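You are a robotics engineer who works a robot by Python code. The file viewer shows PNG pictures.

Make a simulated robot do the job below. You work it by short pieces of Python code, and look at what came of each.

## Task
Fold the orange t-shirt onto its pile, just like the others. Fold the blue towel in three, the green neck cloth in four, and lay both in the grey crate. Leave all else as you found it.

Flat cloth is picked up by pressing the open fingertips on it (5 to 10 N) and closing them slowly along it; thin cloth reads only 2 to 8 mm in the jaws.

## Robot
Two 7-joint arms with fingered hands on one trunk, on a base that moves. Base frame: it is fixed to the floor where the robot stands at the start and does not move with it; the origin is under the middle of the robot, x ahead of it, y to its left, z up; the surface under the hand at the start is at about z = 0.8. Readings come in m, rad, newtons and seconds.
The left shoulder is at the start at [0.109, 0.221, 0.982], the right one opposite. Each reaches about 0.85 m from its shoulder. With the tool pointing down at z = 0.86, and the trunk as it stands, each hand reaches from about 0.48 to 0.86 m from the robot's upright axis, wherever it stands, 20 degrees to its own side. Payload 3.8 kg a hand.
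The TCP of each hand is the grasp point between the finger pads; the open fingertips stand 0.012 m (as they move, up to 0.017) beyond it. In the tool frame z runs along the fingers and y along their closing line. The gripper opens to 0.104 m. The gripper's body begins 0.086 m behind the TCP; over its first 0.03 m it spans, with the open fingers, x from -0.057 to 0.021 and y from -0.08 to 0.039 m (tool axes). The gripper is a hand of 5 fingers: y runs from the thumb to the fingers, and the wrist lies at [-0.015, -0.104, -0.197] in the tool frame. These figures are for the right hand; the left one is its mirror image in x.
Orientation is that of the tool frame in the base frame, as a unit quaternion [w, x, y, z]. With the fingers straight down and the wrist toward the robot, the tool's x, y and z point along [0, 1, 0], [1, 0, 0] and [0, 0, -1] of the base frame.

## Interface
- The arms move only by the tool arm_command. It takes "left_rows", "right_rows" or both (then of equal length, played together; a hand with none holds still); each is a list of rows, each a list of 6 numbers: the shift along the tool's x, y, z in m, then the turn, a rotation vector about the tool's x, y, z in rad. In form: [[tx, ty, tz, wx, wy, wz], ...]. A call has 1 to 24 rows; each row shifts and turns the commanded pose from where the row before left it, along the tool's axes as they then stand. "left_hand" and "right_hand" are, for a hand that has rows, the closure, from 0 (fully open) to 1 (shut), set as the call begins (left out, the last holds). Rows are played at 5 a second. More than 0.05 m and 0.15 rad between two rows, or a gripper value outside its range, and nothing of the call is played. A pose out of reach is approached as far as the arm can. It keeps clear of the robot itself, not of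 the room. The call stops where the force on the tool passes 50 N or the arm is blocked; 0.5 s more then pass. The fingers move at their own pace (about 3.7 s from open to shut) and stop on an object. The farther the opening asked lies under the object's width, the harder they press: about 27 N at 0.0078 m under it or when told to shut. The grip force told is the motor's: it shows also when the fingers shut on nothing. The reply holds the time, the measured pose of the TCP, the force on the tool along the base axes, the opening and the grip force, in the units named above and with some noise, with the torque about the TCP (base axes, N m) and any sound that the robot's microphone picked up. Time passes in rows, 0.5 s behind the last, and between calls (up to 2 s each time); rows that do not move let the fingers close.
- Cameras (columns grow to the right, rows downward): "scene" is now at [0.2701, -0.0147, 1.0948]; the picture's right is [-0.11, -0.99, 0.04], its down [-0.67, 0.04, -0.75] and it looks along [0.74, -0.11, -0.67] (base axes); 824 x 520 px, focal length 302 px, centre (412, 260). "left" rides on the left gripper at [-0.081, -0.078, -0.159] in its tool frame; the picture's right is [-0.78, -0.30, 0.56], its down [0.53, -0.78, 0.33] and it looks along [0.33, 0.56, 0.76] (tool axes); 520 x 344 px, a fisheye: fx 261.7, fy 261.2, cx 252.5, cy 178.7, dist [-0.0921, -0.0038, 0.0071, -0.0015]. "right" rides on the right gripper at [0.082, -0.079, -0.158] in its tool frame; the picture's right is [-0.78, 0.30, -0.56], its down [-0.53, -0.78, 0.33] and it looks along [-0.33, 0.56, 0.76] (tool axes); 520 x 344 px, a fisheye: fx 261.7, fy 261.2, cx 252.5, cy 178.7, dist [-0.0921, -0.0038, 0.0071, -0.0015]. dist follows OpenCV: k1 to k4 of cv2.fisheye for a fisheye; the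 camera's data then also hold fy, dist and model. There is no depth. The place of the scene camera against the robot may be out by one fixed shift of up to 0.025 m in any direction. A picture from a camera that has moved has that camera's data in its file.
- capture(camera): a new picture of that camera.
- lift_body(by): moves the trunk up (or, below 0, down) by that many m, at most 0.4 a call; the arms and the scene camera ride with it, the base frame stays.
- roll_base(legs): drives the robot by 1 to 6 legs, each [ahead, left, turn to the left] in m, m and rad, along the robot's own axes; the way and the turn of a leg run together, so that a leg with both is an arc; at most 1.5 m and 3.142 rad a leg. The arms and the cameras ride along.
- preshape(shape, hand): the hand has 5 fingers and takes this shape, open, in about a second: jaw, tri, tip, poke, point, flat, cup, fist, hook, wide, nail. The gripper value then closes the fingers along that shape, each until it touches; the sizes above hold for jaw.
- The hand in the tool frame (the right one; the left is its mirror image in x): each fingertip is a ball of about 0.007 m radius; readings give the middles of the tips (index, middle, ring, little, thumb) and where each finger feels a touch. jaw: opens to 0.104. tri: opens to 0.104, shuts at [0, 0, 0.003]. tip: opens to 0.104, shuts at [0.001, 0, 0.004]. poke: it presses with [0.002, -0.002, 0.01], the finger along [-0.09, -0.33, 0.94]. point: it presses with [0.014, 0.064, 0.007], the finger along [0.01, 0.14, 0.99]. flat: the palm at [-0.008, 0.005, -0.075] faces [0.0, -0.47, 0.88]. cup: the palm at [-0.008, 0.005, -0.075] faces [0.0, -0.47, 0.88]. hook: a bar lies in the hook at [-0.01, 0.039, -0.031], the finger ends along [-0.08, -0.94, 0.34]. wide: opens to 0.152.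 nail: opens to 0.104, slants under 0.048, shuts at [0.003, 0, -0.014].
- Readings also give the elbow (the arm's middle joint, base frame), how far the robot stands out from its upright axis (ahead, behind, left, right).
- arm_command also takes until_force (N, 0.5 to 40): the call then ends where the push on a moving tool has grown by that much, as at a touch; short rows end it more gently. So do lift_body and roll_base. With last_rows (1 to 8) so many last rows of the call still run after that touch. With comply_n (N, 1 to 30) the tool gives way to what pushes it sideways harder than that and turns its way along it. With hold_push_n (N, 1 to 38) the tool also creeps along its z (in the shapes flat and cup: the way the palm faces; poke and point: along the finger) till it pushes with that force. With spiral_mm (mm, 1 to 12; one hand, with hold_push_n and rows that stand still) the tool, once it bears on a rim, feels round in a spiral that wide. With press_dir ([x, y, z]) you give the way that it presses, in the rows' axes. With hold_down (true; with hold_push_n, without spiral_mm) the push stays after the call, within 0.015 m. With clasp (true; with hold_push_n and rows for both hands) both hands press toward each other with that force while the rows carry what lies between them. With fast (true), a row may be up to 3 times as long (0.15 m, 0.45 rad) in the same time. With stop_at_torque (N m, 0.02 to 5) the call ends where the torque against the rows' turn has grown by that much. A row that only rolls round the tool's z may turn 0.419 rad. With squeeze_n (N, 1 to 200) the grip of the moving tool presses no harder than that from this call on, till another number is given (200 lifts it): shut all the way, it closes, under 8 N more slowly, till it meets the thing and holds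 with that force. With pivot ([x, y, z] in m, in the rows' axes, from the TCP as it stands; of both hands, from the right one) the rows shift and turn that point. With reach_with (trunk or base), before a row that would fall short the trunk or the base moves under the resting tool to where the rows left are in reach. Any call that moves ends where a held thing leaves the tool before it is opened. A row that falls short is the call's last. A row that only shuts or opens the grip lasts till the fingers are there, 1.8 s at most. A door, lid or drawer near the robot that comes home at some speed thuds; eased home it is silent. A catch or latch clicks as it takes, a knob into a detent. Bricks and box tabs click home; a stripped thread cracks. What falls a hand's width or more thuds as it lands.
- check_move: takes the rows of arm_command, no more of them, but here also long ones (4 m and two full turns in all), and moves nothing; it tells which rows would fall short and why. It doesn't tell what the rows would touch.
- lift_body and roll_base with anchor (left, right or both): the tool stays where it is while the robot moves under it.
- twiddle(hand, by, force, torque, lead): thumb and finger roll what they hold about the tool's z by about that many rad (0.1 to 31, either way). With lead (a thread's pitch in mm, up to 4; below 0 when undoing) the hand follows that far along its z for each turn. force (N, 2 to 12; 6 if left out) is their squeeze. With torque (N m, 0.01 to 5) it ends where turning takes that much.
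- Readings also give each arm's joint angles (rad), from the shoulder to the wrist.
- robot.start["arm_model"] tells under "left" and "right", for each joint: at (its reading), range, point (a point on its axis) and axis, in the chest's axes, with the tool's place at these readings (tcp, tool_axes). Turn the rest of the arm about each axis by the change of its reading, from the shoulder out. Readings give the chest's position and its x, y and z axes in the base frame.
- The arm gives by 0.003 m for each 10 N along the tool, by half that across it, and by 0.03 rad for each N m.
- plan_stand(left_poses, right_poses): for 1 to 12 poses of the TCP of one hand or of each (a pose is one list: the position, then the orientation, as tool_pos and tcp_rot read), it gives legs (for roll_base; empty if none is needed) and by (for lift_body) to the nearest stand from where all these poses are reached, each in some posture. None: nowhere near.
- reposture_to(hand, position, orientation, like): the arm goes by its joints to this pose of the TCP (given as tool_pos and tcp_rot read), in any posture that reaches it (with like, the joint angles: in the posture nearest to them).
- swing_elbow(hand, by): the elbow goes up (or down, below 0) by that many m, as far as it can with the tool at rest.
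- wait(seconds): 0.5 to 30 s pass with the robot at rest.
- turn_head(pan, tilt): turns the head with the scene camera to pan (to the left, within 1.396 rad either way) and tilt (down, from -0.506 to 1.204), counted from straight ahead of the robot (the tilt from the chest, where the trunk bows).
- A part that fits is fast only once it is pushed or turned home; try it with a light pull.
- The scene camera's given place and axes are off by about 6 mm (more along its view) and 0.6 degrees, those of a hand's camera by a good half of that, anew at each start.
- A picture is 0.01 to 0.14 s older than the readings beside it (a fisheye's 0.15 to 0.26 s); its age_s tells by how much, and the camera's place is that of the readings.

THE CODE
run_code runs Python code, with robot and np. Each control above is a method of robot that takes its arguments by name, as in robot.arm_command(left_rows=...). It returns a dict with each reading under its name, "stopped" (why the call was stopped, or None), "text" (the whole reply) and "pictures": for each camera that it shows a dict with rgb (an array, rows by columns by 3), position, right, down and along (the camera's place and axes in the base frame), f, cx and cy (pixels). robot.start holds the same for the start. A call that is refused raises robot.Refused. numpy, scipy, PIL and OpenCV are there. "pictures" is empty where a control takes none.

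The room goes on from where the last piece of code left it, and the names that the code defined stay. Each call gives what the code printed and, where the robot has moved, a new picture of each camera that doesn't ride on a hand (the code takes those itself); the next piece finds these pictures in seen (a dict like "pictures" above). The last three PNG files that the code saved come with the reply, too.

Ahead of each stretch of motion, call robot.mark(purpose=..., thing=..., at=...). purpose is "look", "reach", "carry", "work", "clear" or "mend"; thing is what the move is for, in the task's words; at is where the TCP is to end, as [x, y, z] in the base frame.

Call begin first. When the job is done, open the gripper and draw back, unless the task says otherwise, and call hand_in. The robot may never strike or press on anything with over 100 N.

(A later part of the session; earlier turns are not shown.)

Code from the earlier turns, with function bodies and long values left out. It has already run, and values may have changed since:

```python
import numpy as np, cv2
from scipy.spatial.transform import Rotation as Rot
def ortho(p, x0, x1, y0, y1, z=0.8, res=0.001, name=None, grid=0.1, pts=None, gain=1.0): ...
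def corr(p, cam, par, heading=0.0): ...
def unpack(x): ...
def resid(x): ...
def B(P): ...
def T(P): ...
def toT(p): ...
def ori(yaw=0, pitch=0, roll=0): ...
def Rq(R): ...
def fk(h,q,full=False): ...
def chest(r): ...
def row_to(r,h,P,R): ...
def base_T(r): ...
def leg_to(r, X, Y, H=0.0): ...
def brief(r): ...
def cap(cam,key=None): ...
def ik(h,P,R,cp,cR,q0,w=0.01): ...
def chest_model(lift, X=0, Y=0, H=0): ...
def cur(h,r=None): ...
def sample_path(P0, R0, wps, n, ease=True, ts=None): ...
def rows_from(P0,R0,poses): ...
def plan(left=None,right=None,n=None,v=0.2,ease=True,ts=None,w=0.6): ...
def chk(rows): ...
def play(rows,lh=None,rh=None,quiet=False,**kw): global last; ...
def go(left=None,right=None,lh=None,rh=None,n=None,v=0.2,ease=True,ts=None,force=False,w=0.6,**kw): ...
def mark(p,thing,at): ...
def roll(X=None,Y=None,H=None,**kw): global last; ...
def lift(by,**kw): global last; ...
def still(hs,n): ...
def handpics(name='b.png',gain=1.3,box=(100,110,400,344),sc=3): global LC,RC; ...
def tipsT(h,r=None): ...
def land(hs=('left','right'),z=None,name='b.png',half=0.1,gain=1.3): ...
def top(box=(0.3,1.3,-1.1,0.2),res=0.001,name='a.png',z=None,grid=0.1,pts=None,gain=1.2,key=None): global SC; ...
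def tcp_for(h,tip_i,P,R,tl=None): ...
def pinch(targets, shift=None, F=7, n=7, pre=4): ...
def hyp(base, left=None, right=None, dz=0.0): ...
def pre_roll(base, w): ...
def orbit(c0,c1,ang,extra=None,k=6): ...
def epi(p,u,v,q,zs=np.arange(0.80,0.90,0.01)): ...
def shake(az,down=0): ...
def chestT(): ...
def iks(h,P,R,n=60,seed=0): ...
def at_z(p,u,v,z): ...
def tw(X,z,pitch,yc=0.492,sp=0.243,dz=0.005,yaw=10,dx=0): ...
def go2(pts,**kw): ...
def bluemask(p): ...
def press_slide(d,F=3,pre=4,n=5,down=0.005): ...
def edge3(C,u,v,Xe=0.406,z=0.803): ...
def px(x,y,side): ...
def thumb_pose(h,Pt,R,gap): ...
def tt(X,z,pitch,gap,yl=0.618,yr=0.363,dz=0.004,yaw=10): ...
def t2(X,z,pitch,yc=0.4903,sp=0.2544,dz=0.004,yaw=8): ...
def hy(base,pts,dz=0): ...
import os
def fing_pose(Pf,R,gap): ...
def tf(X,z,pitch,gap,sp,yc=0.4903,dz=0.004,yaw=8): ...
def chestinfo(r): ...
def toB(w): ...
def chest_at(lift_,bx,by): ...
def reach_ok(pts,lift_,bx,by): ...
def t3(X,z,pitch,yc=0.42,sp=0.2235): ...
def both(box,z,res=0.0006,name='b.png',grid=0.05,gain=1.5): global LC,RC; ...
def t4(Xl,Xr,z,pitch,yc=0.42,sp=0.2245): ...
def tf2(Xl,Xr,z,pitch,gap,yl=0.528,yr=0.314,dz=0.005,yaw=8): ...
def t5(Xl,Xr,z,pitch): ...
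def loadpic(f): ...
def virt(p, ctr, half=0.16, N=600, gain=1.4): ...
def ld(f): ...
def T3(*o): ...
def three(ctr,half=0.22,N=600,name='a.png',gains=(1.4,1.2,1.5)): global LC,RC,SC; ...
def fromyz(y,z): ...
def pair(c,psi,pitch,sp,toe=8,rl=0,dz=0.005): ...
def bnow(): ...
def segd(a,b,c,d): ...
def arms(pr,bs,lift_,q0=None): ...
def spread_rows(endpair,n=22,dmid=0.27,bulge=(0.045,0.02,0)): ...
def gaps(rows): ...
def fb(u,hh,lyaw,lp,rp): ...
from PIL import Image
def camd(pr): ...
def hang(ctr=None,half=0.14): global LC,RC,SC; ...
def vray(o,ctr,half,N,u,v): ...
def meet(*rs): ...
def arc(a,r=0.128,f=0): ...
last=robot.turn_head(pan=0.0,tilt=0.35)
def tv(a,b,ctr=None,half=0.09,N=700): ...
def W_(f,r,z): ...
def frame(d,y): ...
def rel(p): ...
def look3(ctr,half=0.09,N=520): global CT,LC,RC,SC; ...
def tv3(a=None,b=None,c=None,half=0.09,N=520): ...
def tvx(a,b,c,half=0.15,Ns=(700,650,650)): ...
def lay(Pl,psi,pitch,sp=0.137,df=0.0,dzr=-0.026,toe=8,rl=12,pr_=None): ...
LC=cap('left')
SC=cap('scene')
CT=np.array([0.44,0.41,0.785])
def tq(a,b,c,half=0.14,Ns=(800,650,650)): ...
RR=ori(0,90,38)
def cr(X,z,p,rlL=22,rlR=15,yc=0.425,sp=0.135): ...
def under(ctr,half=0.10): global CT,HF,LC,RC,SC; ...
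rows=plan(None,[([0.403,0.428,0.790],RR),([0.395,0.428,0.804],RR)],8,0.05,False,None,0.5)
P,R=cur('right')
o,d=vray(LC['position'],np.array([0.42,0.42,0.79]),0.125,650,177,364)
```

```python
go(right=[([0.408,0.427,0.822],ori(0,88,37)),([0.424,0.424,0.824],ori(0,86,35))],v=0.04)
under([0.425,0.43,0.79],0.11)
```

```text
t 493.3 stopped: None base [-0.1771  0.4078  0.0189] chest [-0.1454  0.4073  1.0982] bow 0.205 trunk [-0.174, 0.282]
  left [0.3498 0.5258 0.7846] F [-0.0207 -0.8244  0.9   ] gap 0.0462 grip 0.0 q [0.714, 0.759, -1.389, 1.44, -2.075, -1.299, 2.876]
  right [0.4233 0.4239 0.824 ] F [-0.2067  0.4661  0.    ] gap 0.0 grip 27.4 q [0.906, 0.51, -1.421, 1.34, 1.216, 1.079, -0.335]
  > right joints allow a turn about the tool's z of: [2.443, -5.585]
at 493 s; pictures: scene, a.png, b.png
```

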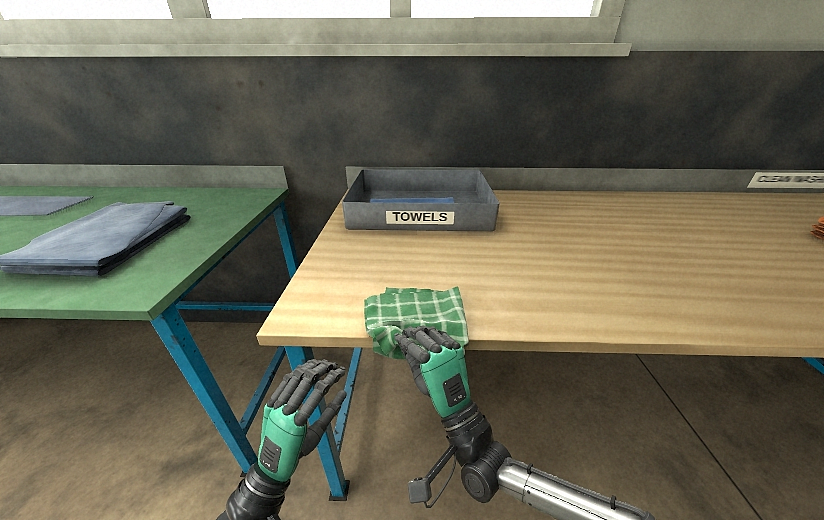

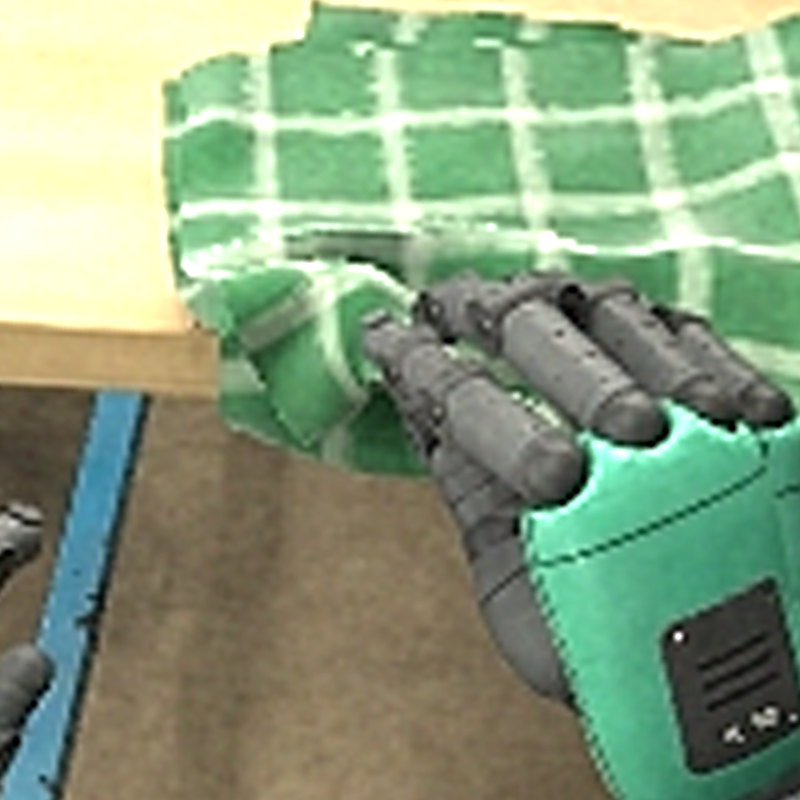

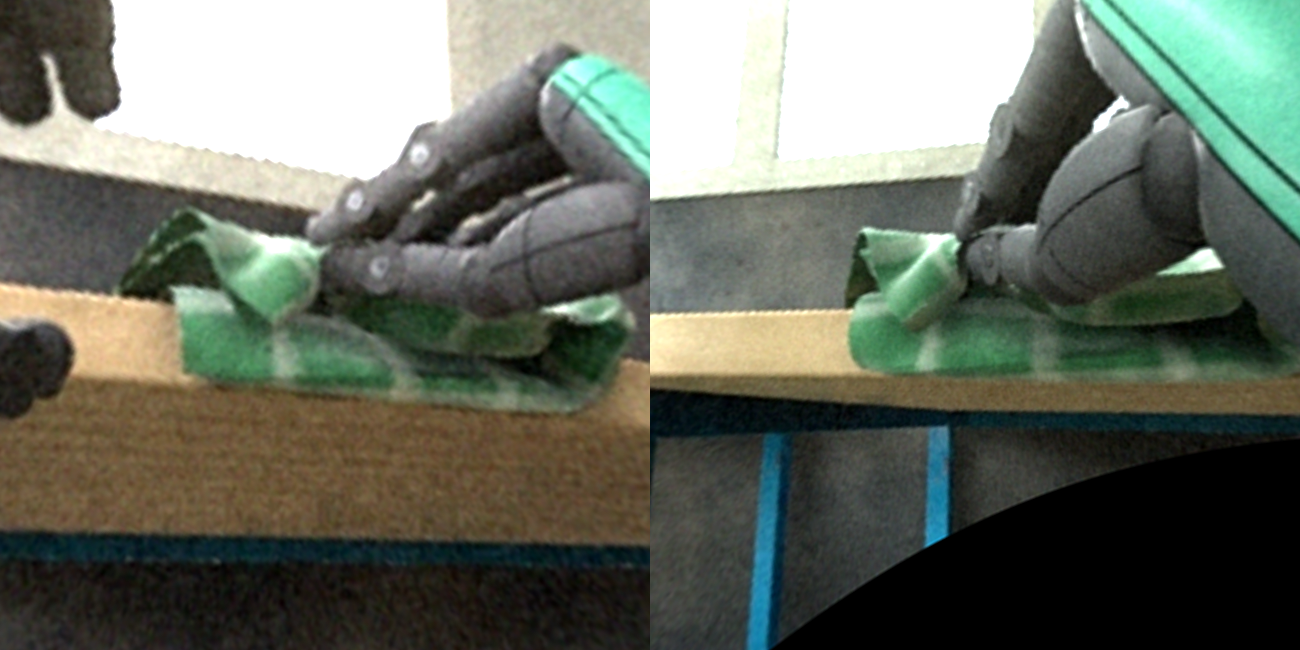

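```python
for nm,a,b,c in (('bot corner',(221,422),(184,373),(204,355)),('bot e9',(335,462),(288,385),(275,370)),('bot hem@edge',(218,340),(177,290),(207,297)),('top corner',(310,447),(278,322),(262,332)),('top e9',(357,403),(315,275),(305,285)),('top x96',(325,290),(240,243),(258,238)),('top hem6',(243,343),(222,272),(226,280)),('Rindex',(378,335),(320,228),(315,222))):
    print(nm,tq(a,b,c,half=HF))
print(np.round(tipsT('right'),3))
q0={h:last[h+'_joint angles'] for h in ('left','right')}
for p,r in ((90,-30),(80,-35),(75,-40),(80,-45),(70,-45)):
    pr=((np.array([0.415,0.462,0.80]),ori(0,p,r)),cur('right')); o,d=arms(pr,bnow(),0.09,q0); print(p,r,camd(pr),np.round(o['left'][0],2),round(o['left'][1],3))
```

```text
bot corner (array([0.428, 0.477, 0.775]), 0.0065)
bot e9 (array([0.418, 0.446, 0.77 ]), 0.0041)
bot hem@edge (array([0.434, 0.479, 0.801]), 0.0031)
top corner (array([0.411, 0.451, 0.785]), 0.0031)
top e9 (array([0.413, 0.438, 0.802]), 0.0034)
top x96 (array([0.435, 0.455, 0.822]), 0.0042)
top hem6 (array([0.427, 0.468, 0.806]), 0.0043)
Rindex (array([0.418, 0.434, 0.823]), 0.0021)
[[0.423 0.432 0.826]
 [0.432 0.419 0.823]
 [0.44  0.401 0.823]
 [0.438 0.382 0.824]
 [0.425 0.426 0.816]]
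90 -30 0.08 [ 0.83  0.53 -1.36  1.25 -2.05 -1.19  2.88] 0.0
80 -35 0.088 [ 0.86  0.64 -1.37  1.4  -1.97 -1.01  2.95] 0.0
75 -40 0.104 [ 1.28  0.66 -1.96  1.46 -1.57 -1.2   2.97] 0.005
80 -45 0.117 [ 1.52  0.59 -2.33  1.4  -1.45 -1.42  2.97] 0.065
70 -45 0.121 [ 1.41  0.73 -2.08  1.54 -1.48 -1.14  2.97] 0.054
at 493 s; pictures: none, as the robot has not moved
```

```python
RL=ori(0,80,-35); RR2=ori(0,86,41)
def byth(p,R,gap): return (np.array(p)-R.apply([0,-(gap/2+0.008),0.002]),R)
g=0.08
LA=[byth([0.40,0.485,0.752],RL,g),byth([0.431,0.461,0.756],RL,g)]
RA=[(np.array([0.424,0.433,0.838]),ori(0,86,39)),(np.array([0.424,0.441,0.846]),RR2)]
LB=[byth(p,RL,g) for p in ([0.430,0.461,0.772],[0.424,0.461,0.788],[0.425,0.461,0.790])]
print([camd((l,RA[-1])) for l in LA+LB],np.round(LB[-1][0],3))
rows=plan(LA,RA,None,0.07,True,None,0.4); t=chk(rows); print(len(rows['left']),t)
if 'every row' in t:
    play(rows,1-g/0.104,None)
    print(np.round(tipsT('left'),3))
    under([0.425,0.45,0.80],0.08)
```

```text
[0.118, 0.091, 0.088, 0.088, 0.089] [0.432 0.462 0.838]
10 every row is in reach
t 495.8 stopped: None base [-0.1771  0.4078  0.0189] chest [-0.1454  0.4073  1.0982] bow 0.205 trunk [-0.174, 0.282]
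  left [0.4381 0.4619 0.8045] F [ 0.1091 -0.488   0.8   ] gap 0.0784 grip 0.0 q [0.894, 0.588, -1.379, 1.304, -1.991, -1.009, 3.016]
  right [0.4249 0.4411 0.8452] F [0.0103 0.4122 0.2   ] gap 0.0 grip 27.4 q [0.965, 0.513, -1.438, 1.351, 1.173, 1.031, -0.234]
  > left joints allow a turn about the tool's z of: [4.014, -0.175]
  > right joints allow a turn about the tool's z of: [2.269, -5.76]
[[0.445 0.455 0.85 ]
 [0.456 0.469 0.849]
 [0.463 0.485 0.849]
 [0.458 0.506 0.85 ]
 [0.432 0.46  0.756]]
at 496 s; pictures: scene, a.png, b.png
```

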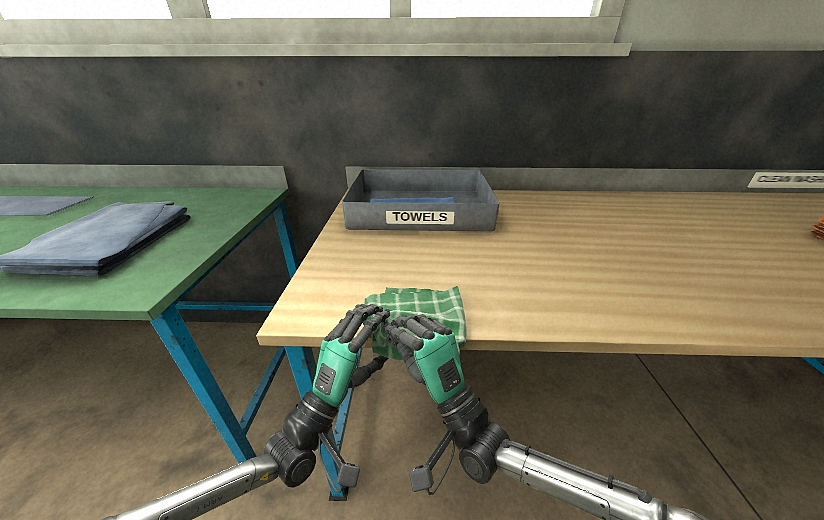

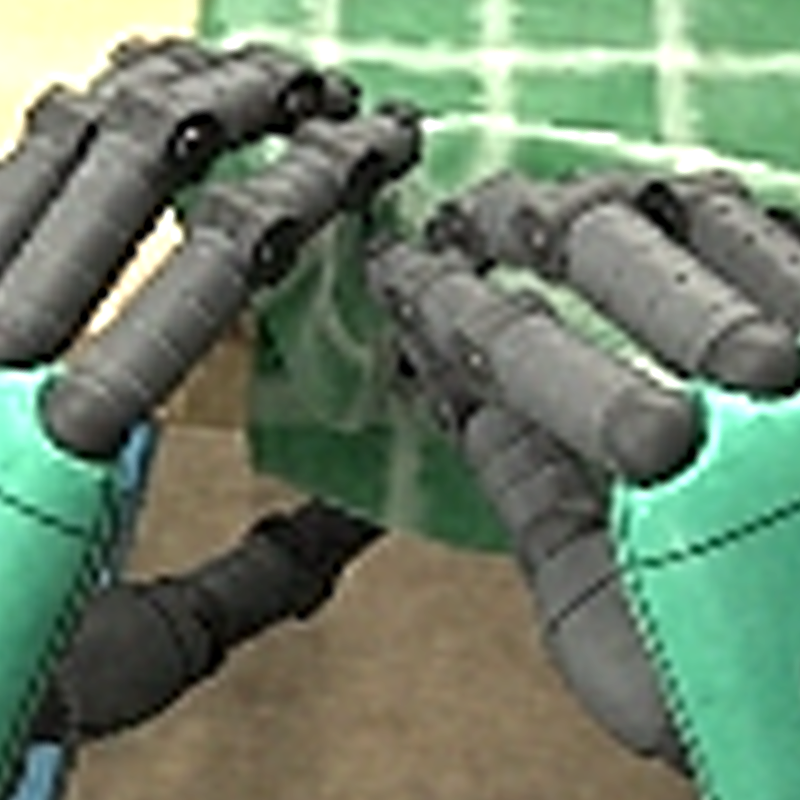

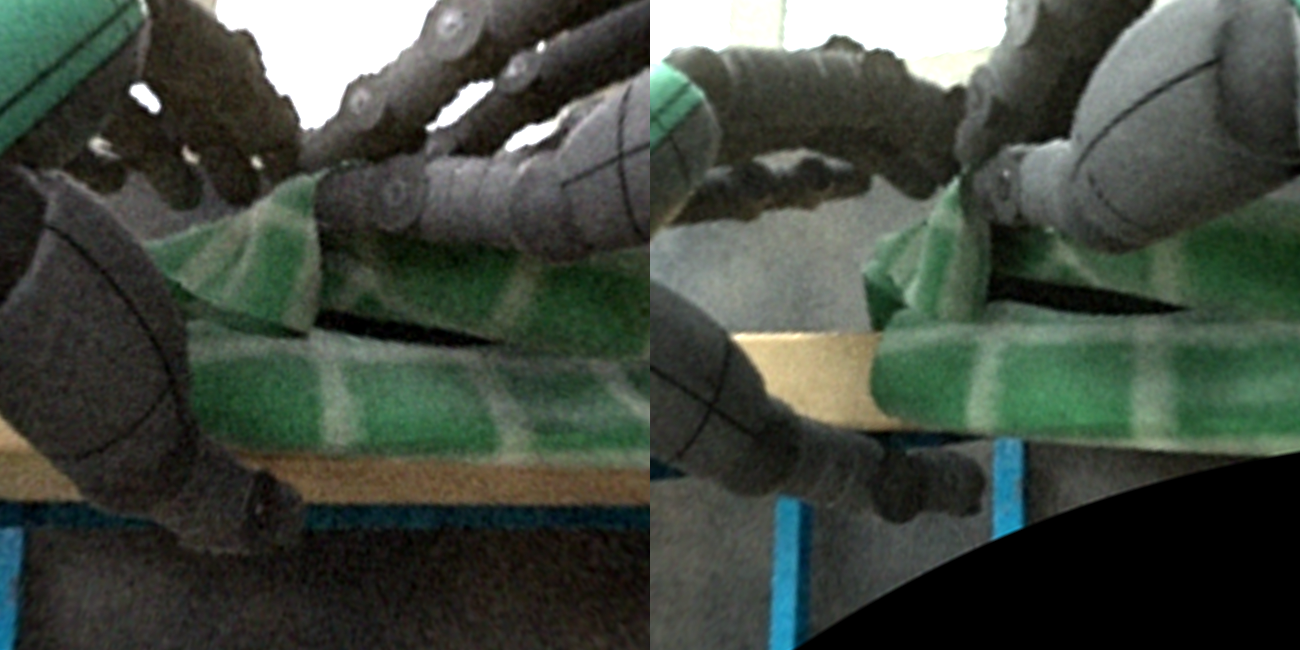

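```python
RR3=Rot.from_euler('x',12,degrees=True)*ori(0,86,44)
tgt=(np.array([0.422,0.438,0.826]),RR3)
print(camd((cur('left'),tgt)),[camd((l,tgt)) for l in LB])
go(right=[tgt],n=5,quiet=True)
under([0.425,0.45,0.80],0.08)
print(np.round(tipsT('right'),3),last['right_wrist_force'])
```

```text
0.086 [0.088, 0.094, 0.094]
[[0.419 0.446 0.83 ]
 [0.43  0.435 0.825]
 [0.441 0.42  0.821]
 [0.442 0.401 0.818]
 [0.423 0.443 0.82 ]] [0.3, 0.3, 0.4]
at 497 s; pictures: scene, a.png, b.png
```

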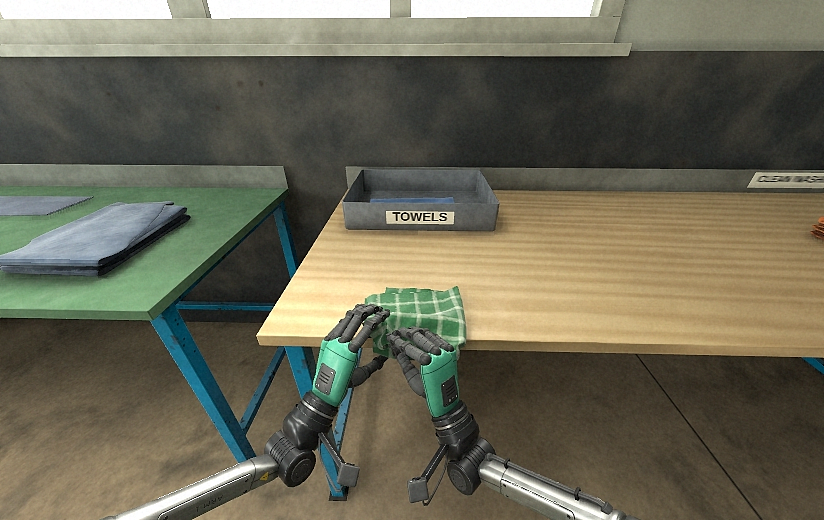

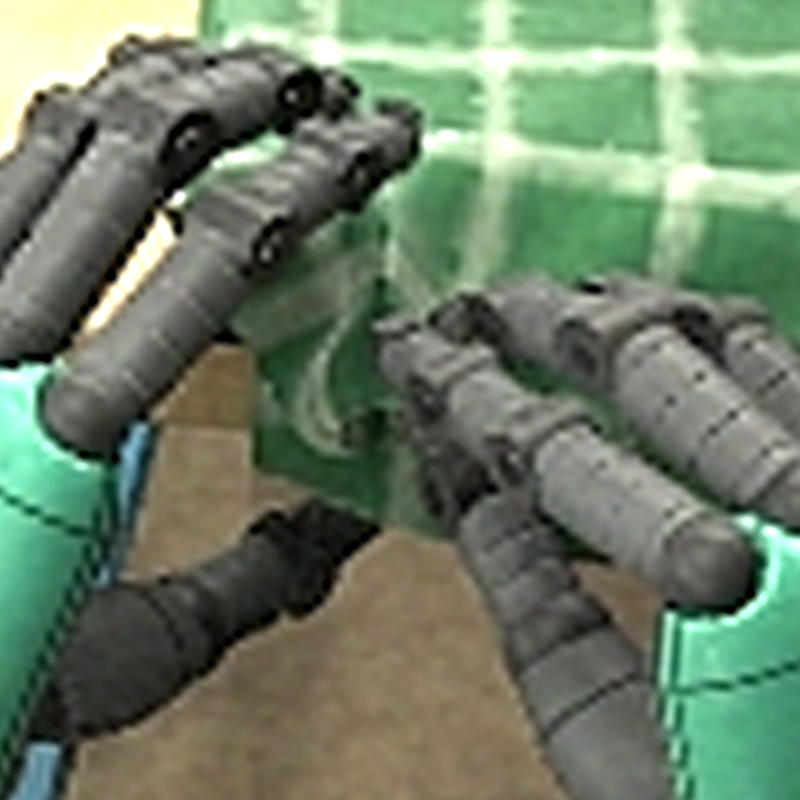

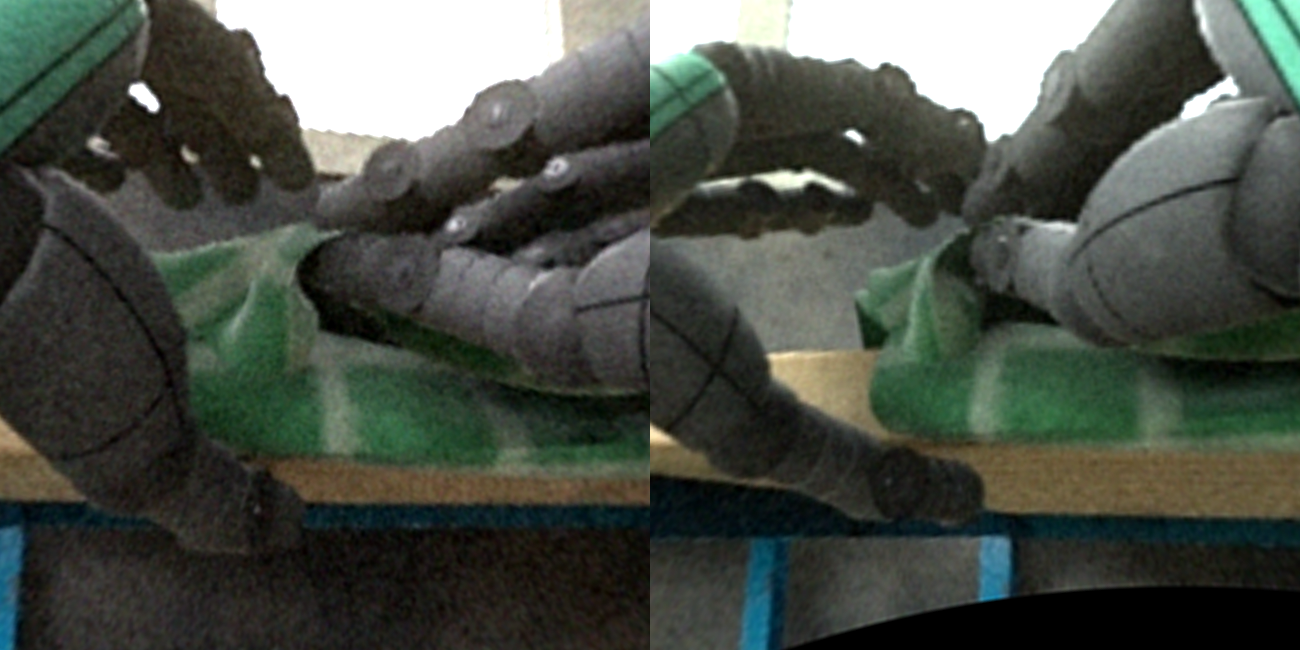

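```python
RP=ori(0,25,-8)
hov=byth([0.515,0.497,0.835],RP,0.03)
Ls=[([0.395,0.505,0.805],ori(0,80,-28)),([0.385,0.535,0.87],ori(0,62,-12)),([0.46,0.52,0.885],ori(0,38,-8)),hov]
Rs=[([0.408,0.432,0.826],ori(0,86,40)),([0.397,0.427,0.816],ori(0,88,38)),([0.396,0.427,0.814],ori(0,88,38)),([0.396,0.427,0.814],ori(0,88,38))]
print([camd((a,b)) for a,b in zip(Ls,Rs)])
rows=plan(Ls,Rs,None,0.13,True,None,0.5); t=chk(rows); print(len(rows['left']),t,gaps(rows))
```

```text
[0.117, 0.17, 0.25, 0.289]
18 every row is in reach [0.041 0.051 0.064 0.075 0.083 0.091 0.101 0.111 0.113 0.111 0.11  0.113 0.119 0.126 0.135 0.144 0.152 0.159]
at 497 s; pictures: scene
```

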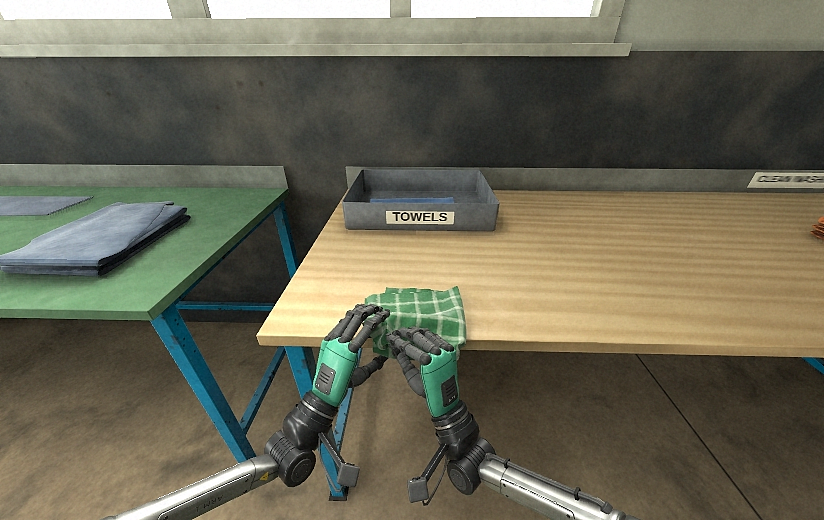

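```python
mark('mend','green neck cloth',hov[0])
play(rows,1-0.03/0.104,None)
print(np.round(tipsT('left'),3))
LC=cap('left'); ortho(LC,0.40,0.62,0.36,0.56,z=0.802,res=0.0003,name='b.png',grid=0.02,pts=tipsT('left'),gain=1.4)
RC=cap('right'); SC=cap('scene')
Image.fromarray(np.hstack([virt(SC,[0.46,0.42,0.80],0.14,650,1.2),virt(RC,[0.42,0.45,0.79],0.08,650,2.0)])).save('a.png')
```

```text
t 501.3 stopped: None base [-0.1771  0.4078  0.0189] chest [-0.1452  0.4072  1.0982] bow 0.205 trunk [-0.174, 0.282]
  left [0.5347 0.4976 0.8466] F [ 0.5867 -0.7911  0.1   ] gap 0.0318 grip 0.1 q [1.23, 0.539, -1.136, 1.515, 0.267, -0.89, 1.124]
  right [0.3966 0.4269 0.8144] F [-0.0873  0.3904  0.2   ] gap 0.0 grip 27.4 q [0.887, 0.525, -1.461, 1.351, 1.157, 1.14, -0.309]
  > left joints allow a turn about the tool's z of: [0.698, -1.92]
  > right joints allow a turn about the tool's z of: [2.443, -5.585]
[[0.556 0.491 0.853]
 [0.557 0.508 0.85 ]
 [0.557 0.524 0.851]
 [0.554 0.541 0.864]
 [0.515 0.497 0.834]]
at 501 s; pictures: scene, b.png, a.png
```

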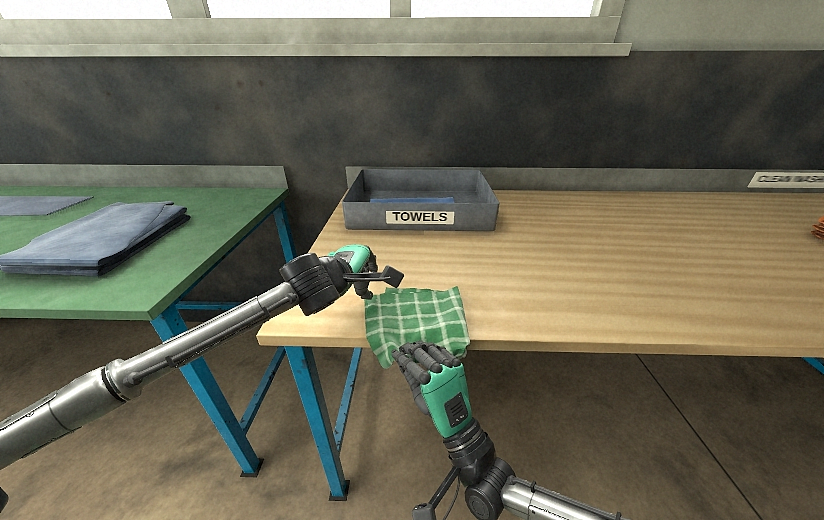

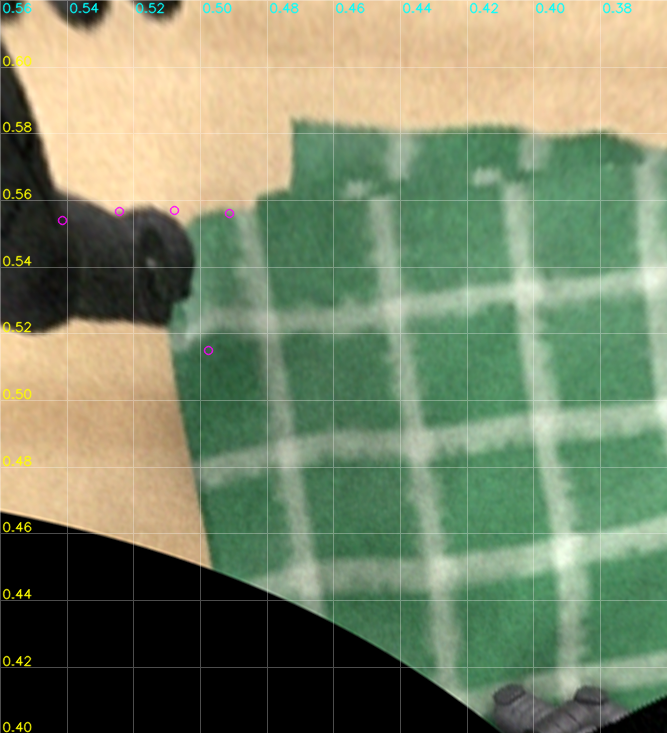

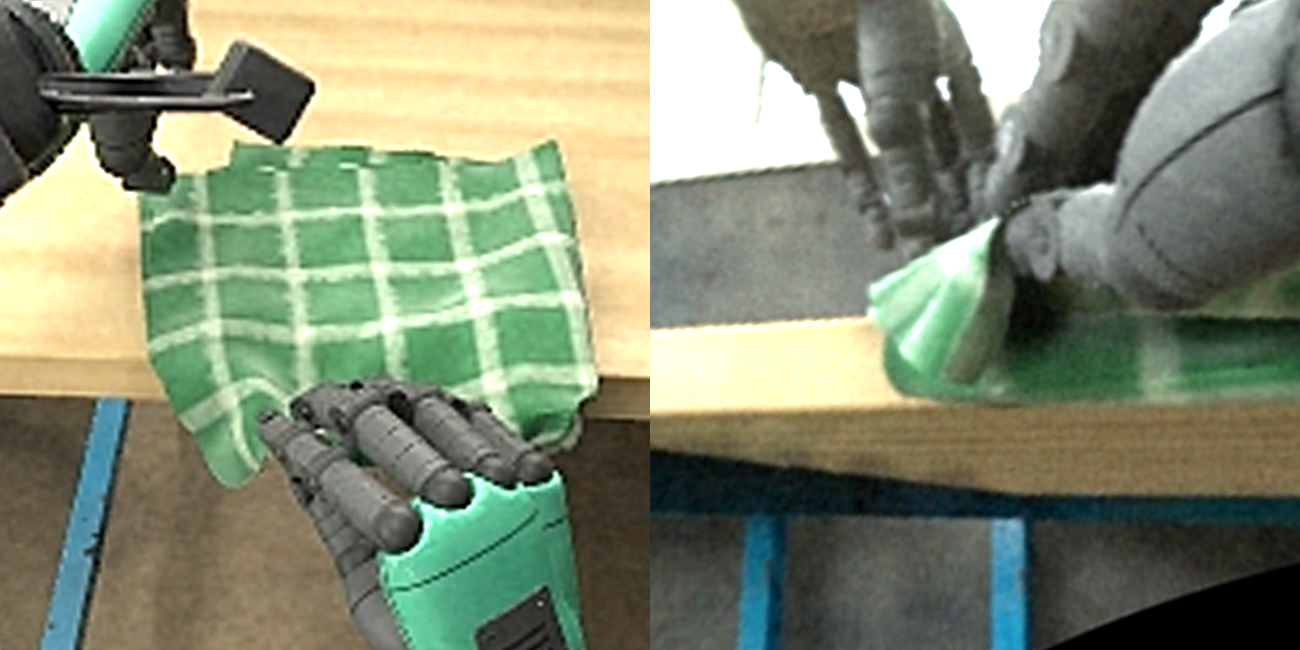

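```python
tp=byth([0.507,0.4995,0.811],RP,0.032)
go(left=[tp],n=4,quiet=True)
P,R=cur('left'); pd=[float(v) for v in R.inv().apply([0,0,-1])]
play({'left':rows_from(P,R,[(P-[0,0,0.002],R)]*6)},hold_push_n=3.5,press_dir=pd,quiet=True)
print(cur('left')[0],T(last['left_wrist_force']),np.round(tipsT('left')[4],3),last['stopped'],[l for l in last['text'].split('\n') if 'touch' in l])
```

```text
[0.5278 0.4993 0.8185] [ 1.1183 -0.8772  3.3   ] [0.51  0.499 0.807] None []
at 504 s; pictures: scene
```

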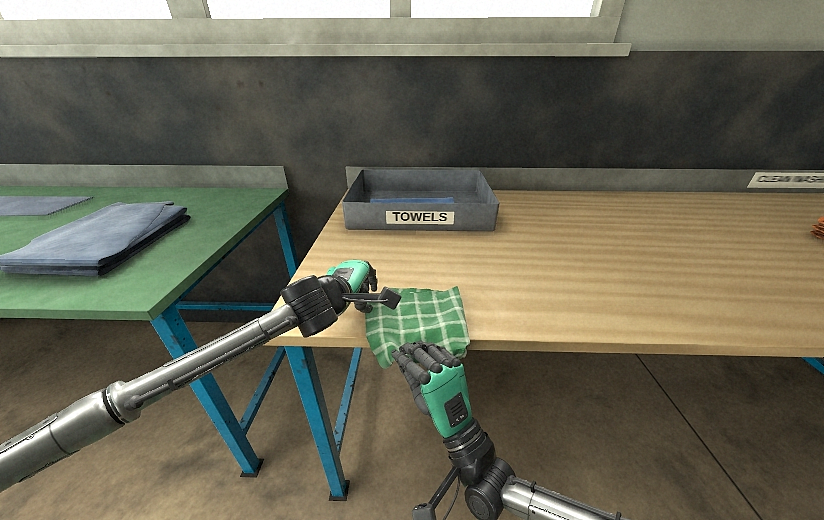

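```python
def relrows(h,d,n):
    R=cur(h)[1]; u=np.arange(0,n+1)/n; u=0.5*u+0.5*(3*u**2-2*u**3); v=R.inv().apply(d)
    return [[*map(float,v*(u[i+1]-u[i])),0.,0.,0.] for i in range(n)]
play({'left':relrows('left',[0.033,-0.009,0],8),'right':relrows('right',[0.026,-0.002,0.007],8)})
LC=cap('left'); ortho(LC,0.40,0.62,0.30,0.54,z=0.802,res=0.0003,name='b.png',grid=0.02,pts=tipsT('left'),gain=1.4)
RC=cap('right'); SC=cap('scene')
Image.fromarray(np.hstack([virt(SC,[0.46,0.42,0.80],0.14,650,1.2),virt(RC,[0.42,0.45,0.79],0.08,650,2.0)])).save('a.png')
```

```text
t 506.8 stopped: None base [-0.1771  0.4078  0.0189] chest [-0.1459  0.4072  1.0985] bow 0.204 trunk [-0.174, 0.282]
  left [0.5604 0.491  0.8193] F [-0.8129 -0.4891  4.6   ] gap 0.031 grip 0.0 q [1.22, 0.447, -1.138, 1.333, 0.234, -0.777, 1.1]
  right [0.423  0.4242 0.8208] F [-0.2181  0.9759  0.5   ] gap 0.0 grip 27.6 q [0.925, 0.49, -1.445, 1.269, 1.15, 1.119, -0.246]
  > left joints allow a turn about the tool's z of: [0.524, -1.571]
  > right joints allow a turn about the tool's z of: [2.443, -5.76]
at 507 s; pictures: scene, b.png, a.png
```

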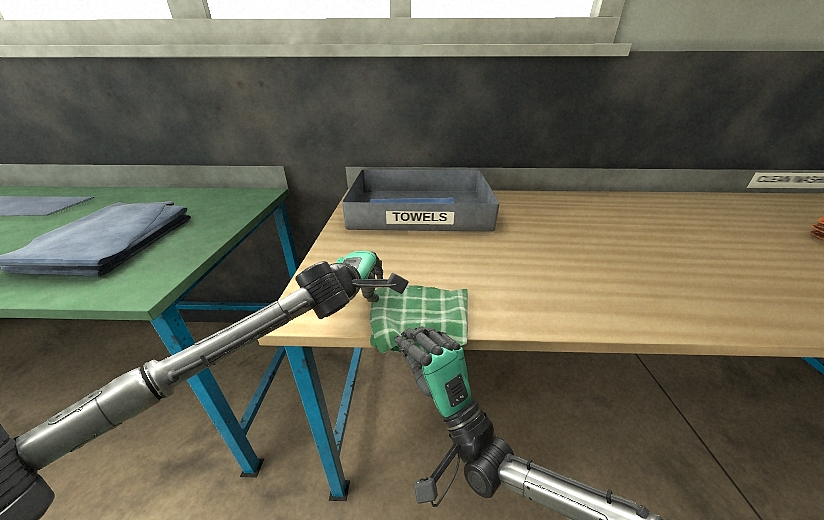

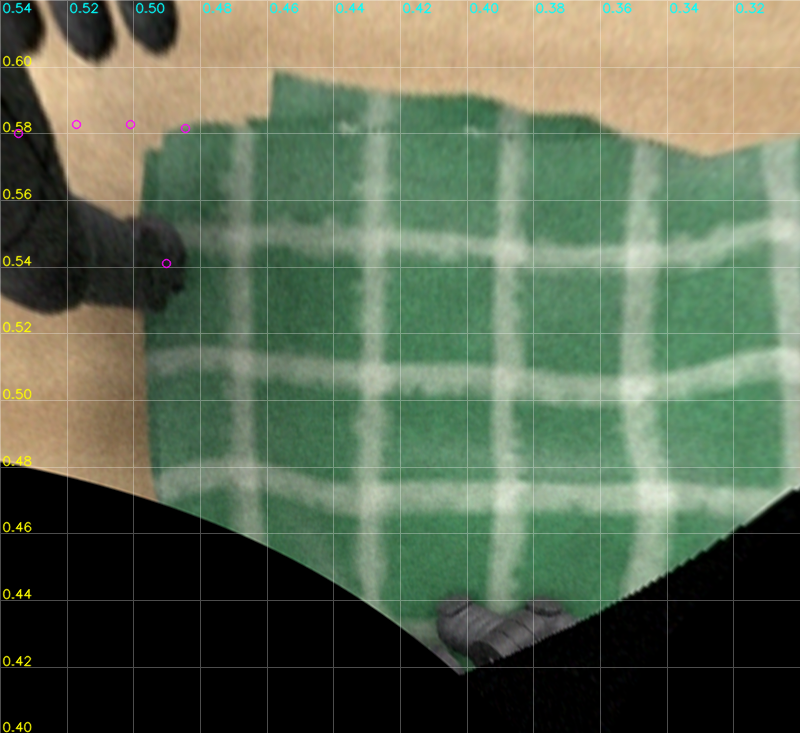

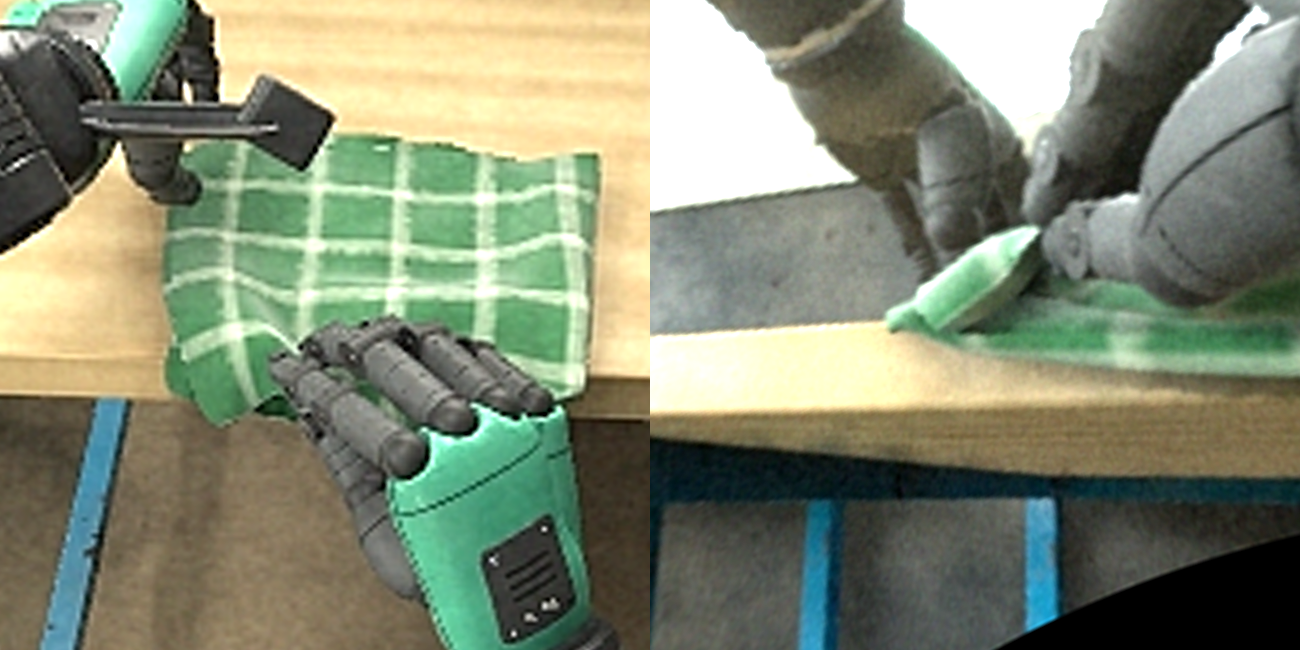

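```python
under([0.425,0.455,0.80],0.06)
Image.fromarray(np.hstack([virt(SC,CT,HF,800,1.2),virt(RC,CT,HF,800,1.8)])).save('b.png'); os.remove('a.png')
```

```text
at 507 s; pictures: b.png
```

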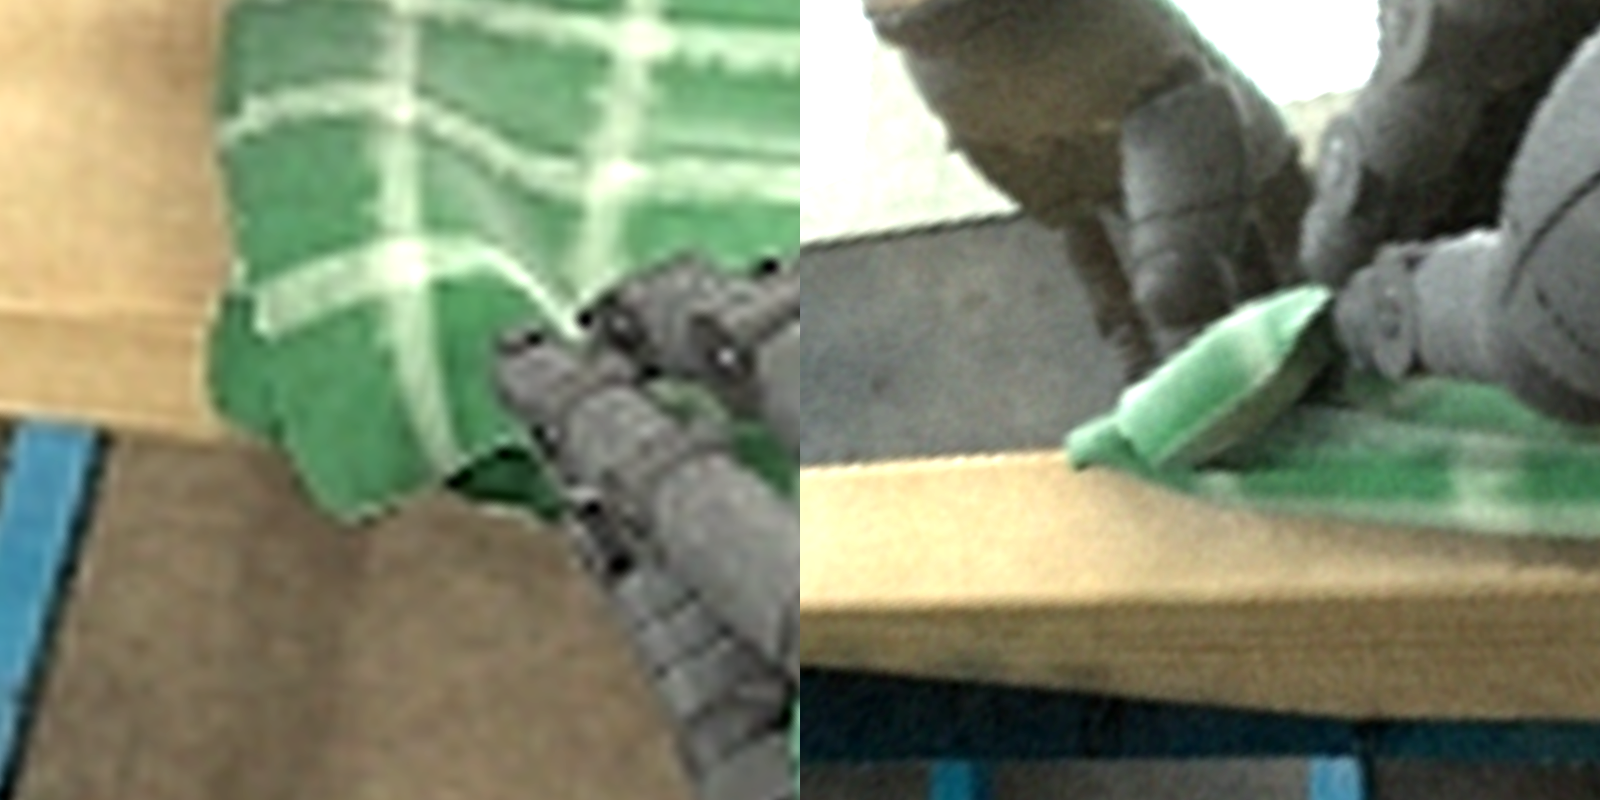

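```python
for nm,a,c in (('bot corner',(215,405),(272,466)),('top corner',(345,520),(350,468)),('top e9',(447,470),(465,375)),('bot e9',(480,508),(420,502)),('Rindex',(520,365),(535,255))):
    print(nm,tq(a,None,c,half=HF,Ns=(800,800,800)))
print(np.round(tipsT('right'),3))
for u,v in ((20,312),(190,315)):
    o,d=vray(SC['position'],CT,HF,800,u,v); print('edge sc',np.round(o+d*(0.801-o[2])/d[2],3))
```

```text
bot corner (array([0.429, 0.481, 0.792]), 0.003)
top corner (array([0.412, 0.459, 0.787]), 0.0019)
top e9 (array([0.414, 0.444, 0.799]), 0.0026)
bot e9 (array([0.418, 0.445, 0.783]), 0.0038)
Rindex (array([0.419, 0.434, 0.818]), 0.0022)
[[0.422 0.432 0.823]
 [0.431 0.42  0.82 ]
 [0.441 0.403 0.82 ]
 [0.44  0.383 0.822]
 [0.425 0.426 0.813]]
edge sc [0.434 0.515 0.801]
edge sc [0.437 0.489 0.801]
at 507 s; pictures: none, as the robot has not moved
```

```python
RP2=ori(0,28,-18)
Ls=[byth([0.536,0.489,0.826],RP,0.032),byth([0.495,0.47,0.832],RP2,0.032),byth([0.477,0.463,0.815],RP2,0.032)]
print([camd((l,cur('right'))) for l in Ls])
go(left=Ls,v=0.08,quiet=True)
P,R=cur('left'); pd=[float(v) for v in R.inv().apply([0,0,-1])]
play({'left':rows_from(P,R,[(P-[0,0,0.002],R)]*6)},hold_push_n=3.0,press_dir=pd,quiet=True)
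print(cur('left')[0],T(last['left_wrist_force']),np.round(tipsT('left'),3),last['stopped'])
if last['left_wrist_force'][2]>1.5:
    play({'left':relrows('left',[-0.018,0,0],5),'right':relrows('right',[-0.007,0.010,0.002],5)})
under([0.425,0.43,0.80],0.12)
```

```text
[0.273, 0.251, 0.227]
[0.4971 0.4636 0.8207] [ 0.0218 -0.0976  2.7   ] [[0.517 0.457 0.829]
 [0.52  0.472 0.824]
 [0.521 0.489 0.823]
 [0.519 0.508 0.832]
 [0.479 0.462 0.808]] None
t 512.0 stopped: None base [-0.1771  0.4078  0.0189] chest [-0.1453  0.4073  1.0975] bow 0.206 trunk [-0.174, 0.282]
  left [0.4795 0.4637 0.8204] F [ 1.9094 -0.2905  3.7   ] gap 0.0314 grip 0.1 q [1.014, 0.607, -1.068, 1.716, 0.091, -0.782, 1.281]
  right [0.4167 0.434  0.8229] F [-0.0654  0.2928  0.1   ] gap 0.0 grip 26.8 q [0.915, 0.487, -1.438, 1.3, 1.155, 1.105, -0.281]
  > left joints allow a turn about the tool's z of: [5.934, -2.967]
  > right joints allow a turn about the tool's z of: [2.443, -5.76]
at 512 s; pictures: scene, a.png, b.png
```

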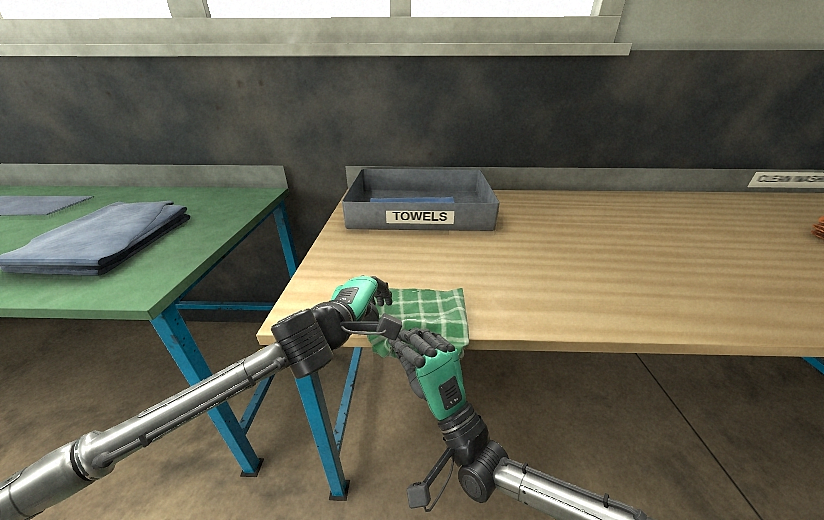

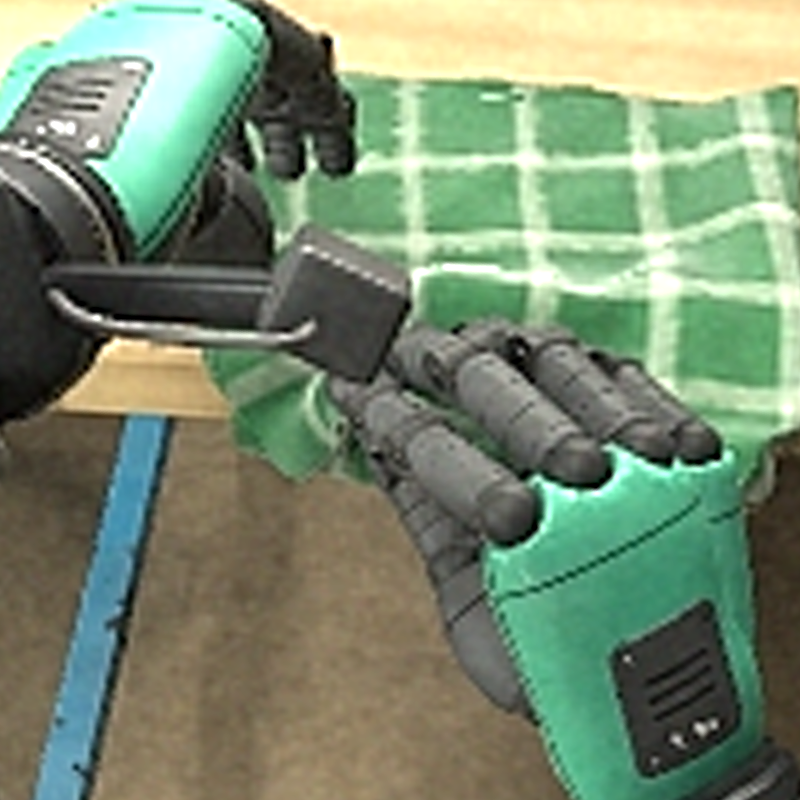

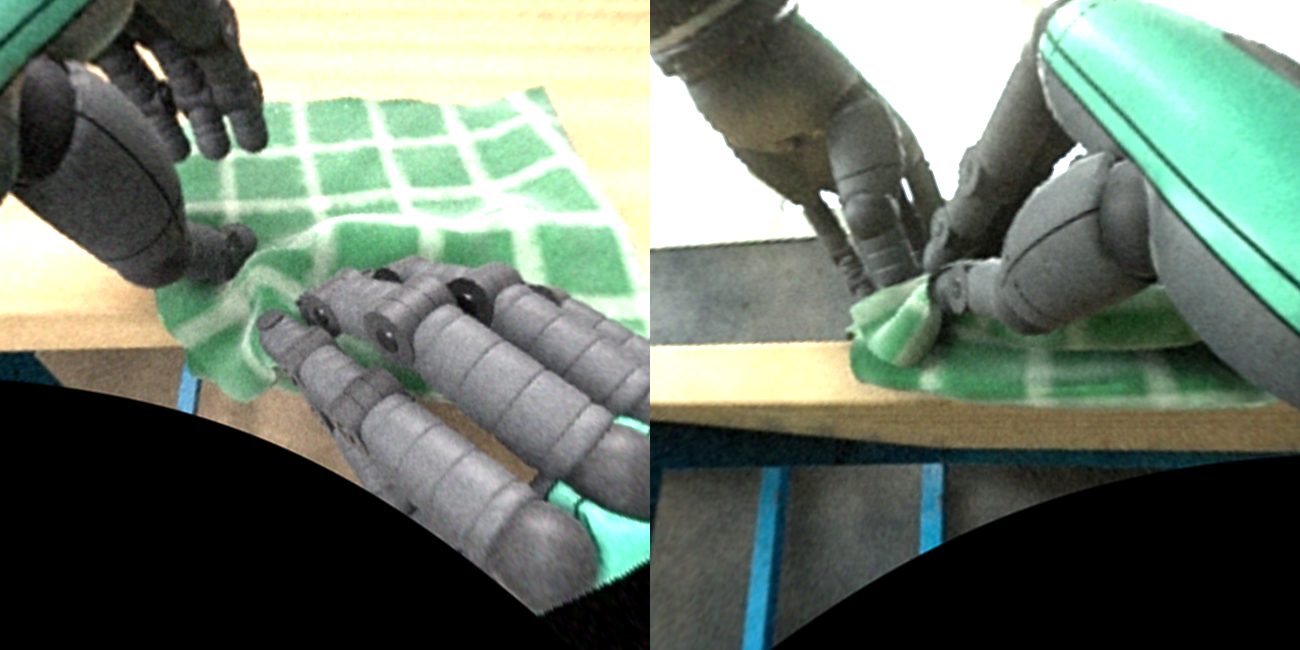

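```python
mark('mend','green neck cloth',[0.37,0.31,0.79])
P,R=cur('right')
play({'right':rows_from(P,R,[(P+[0,0,0.002*i],R) for i in (1,2,3)])},None,0.5,quiet=True)
RR=ori(0,85,42)
go(right=[([0.385,0.412,0.824],ori(0,88,39)),([0.365,0.37,0.808],ori(0,86,41)),([0.368,0.305,0.795],RR)],v=0.1)
under([0.43,0.40,0.79],0.125)
```

```text
t 515.7 stopped: None base [-0.1771  0.4078  0.0189] chest [-0.1457  0.4072  1.0983] bow 0.205 trunk [-0.174, 0.282]
  left [0.4793 0.4631 0.8211] F [ 1.3892 -0.7141  4.5   ] gap 0.0317 grip 0.0 q [1.014, 0.607, -1.068, 1.716, 0.093, -0.782, 1.281]
  right [0.3679 0.3048 0.7948] F [-0.0115  0.5098  0.2   ] gap 0.0518 grip 0.0 q [0.864, 0.831, -1.513, 1.436, 1.072, 1.255, -0.052]
  > right joints allow a turn about the tool's z of: [2.094, -2.793]
at 516 s; pictures: scene, a.png, b.png
```

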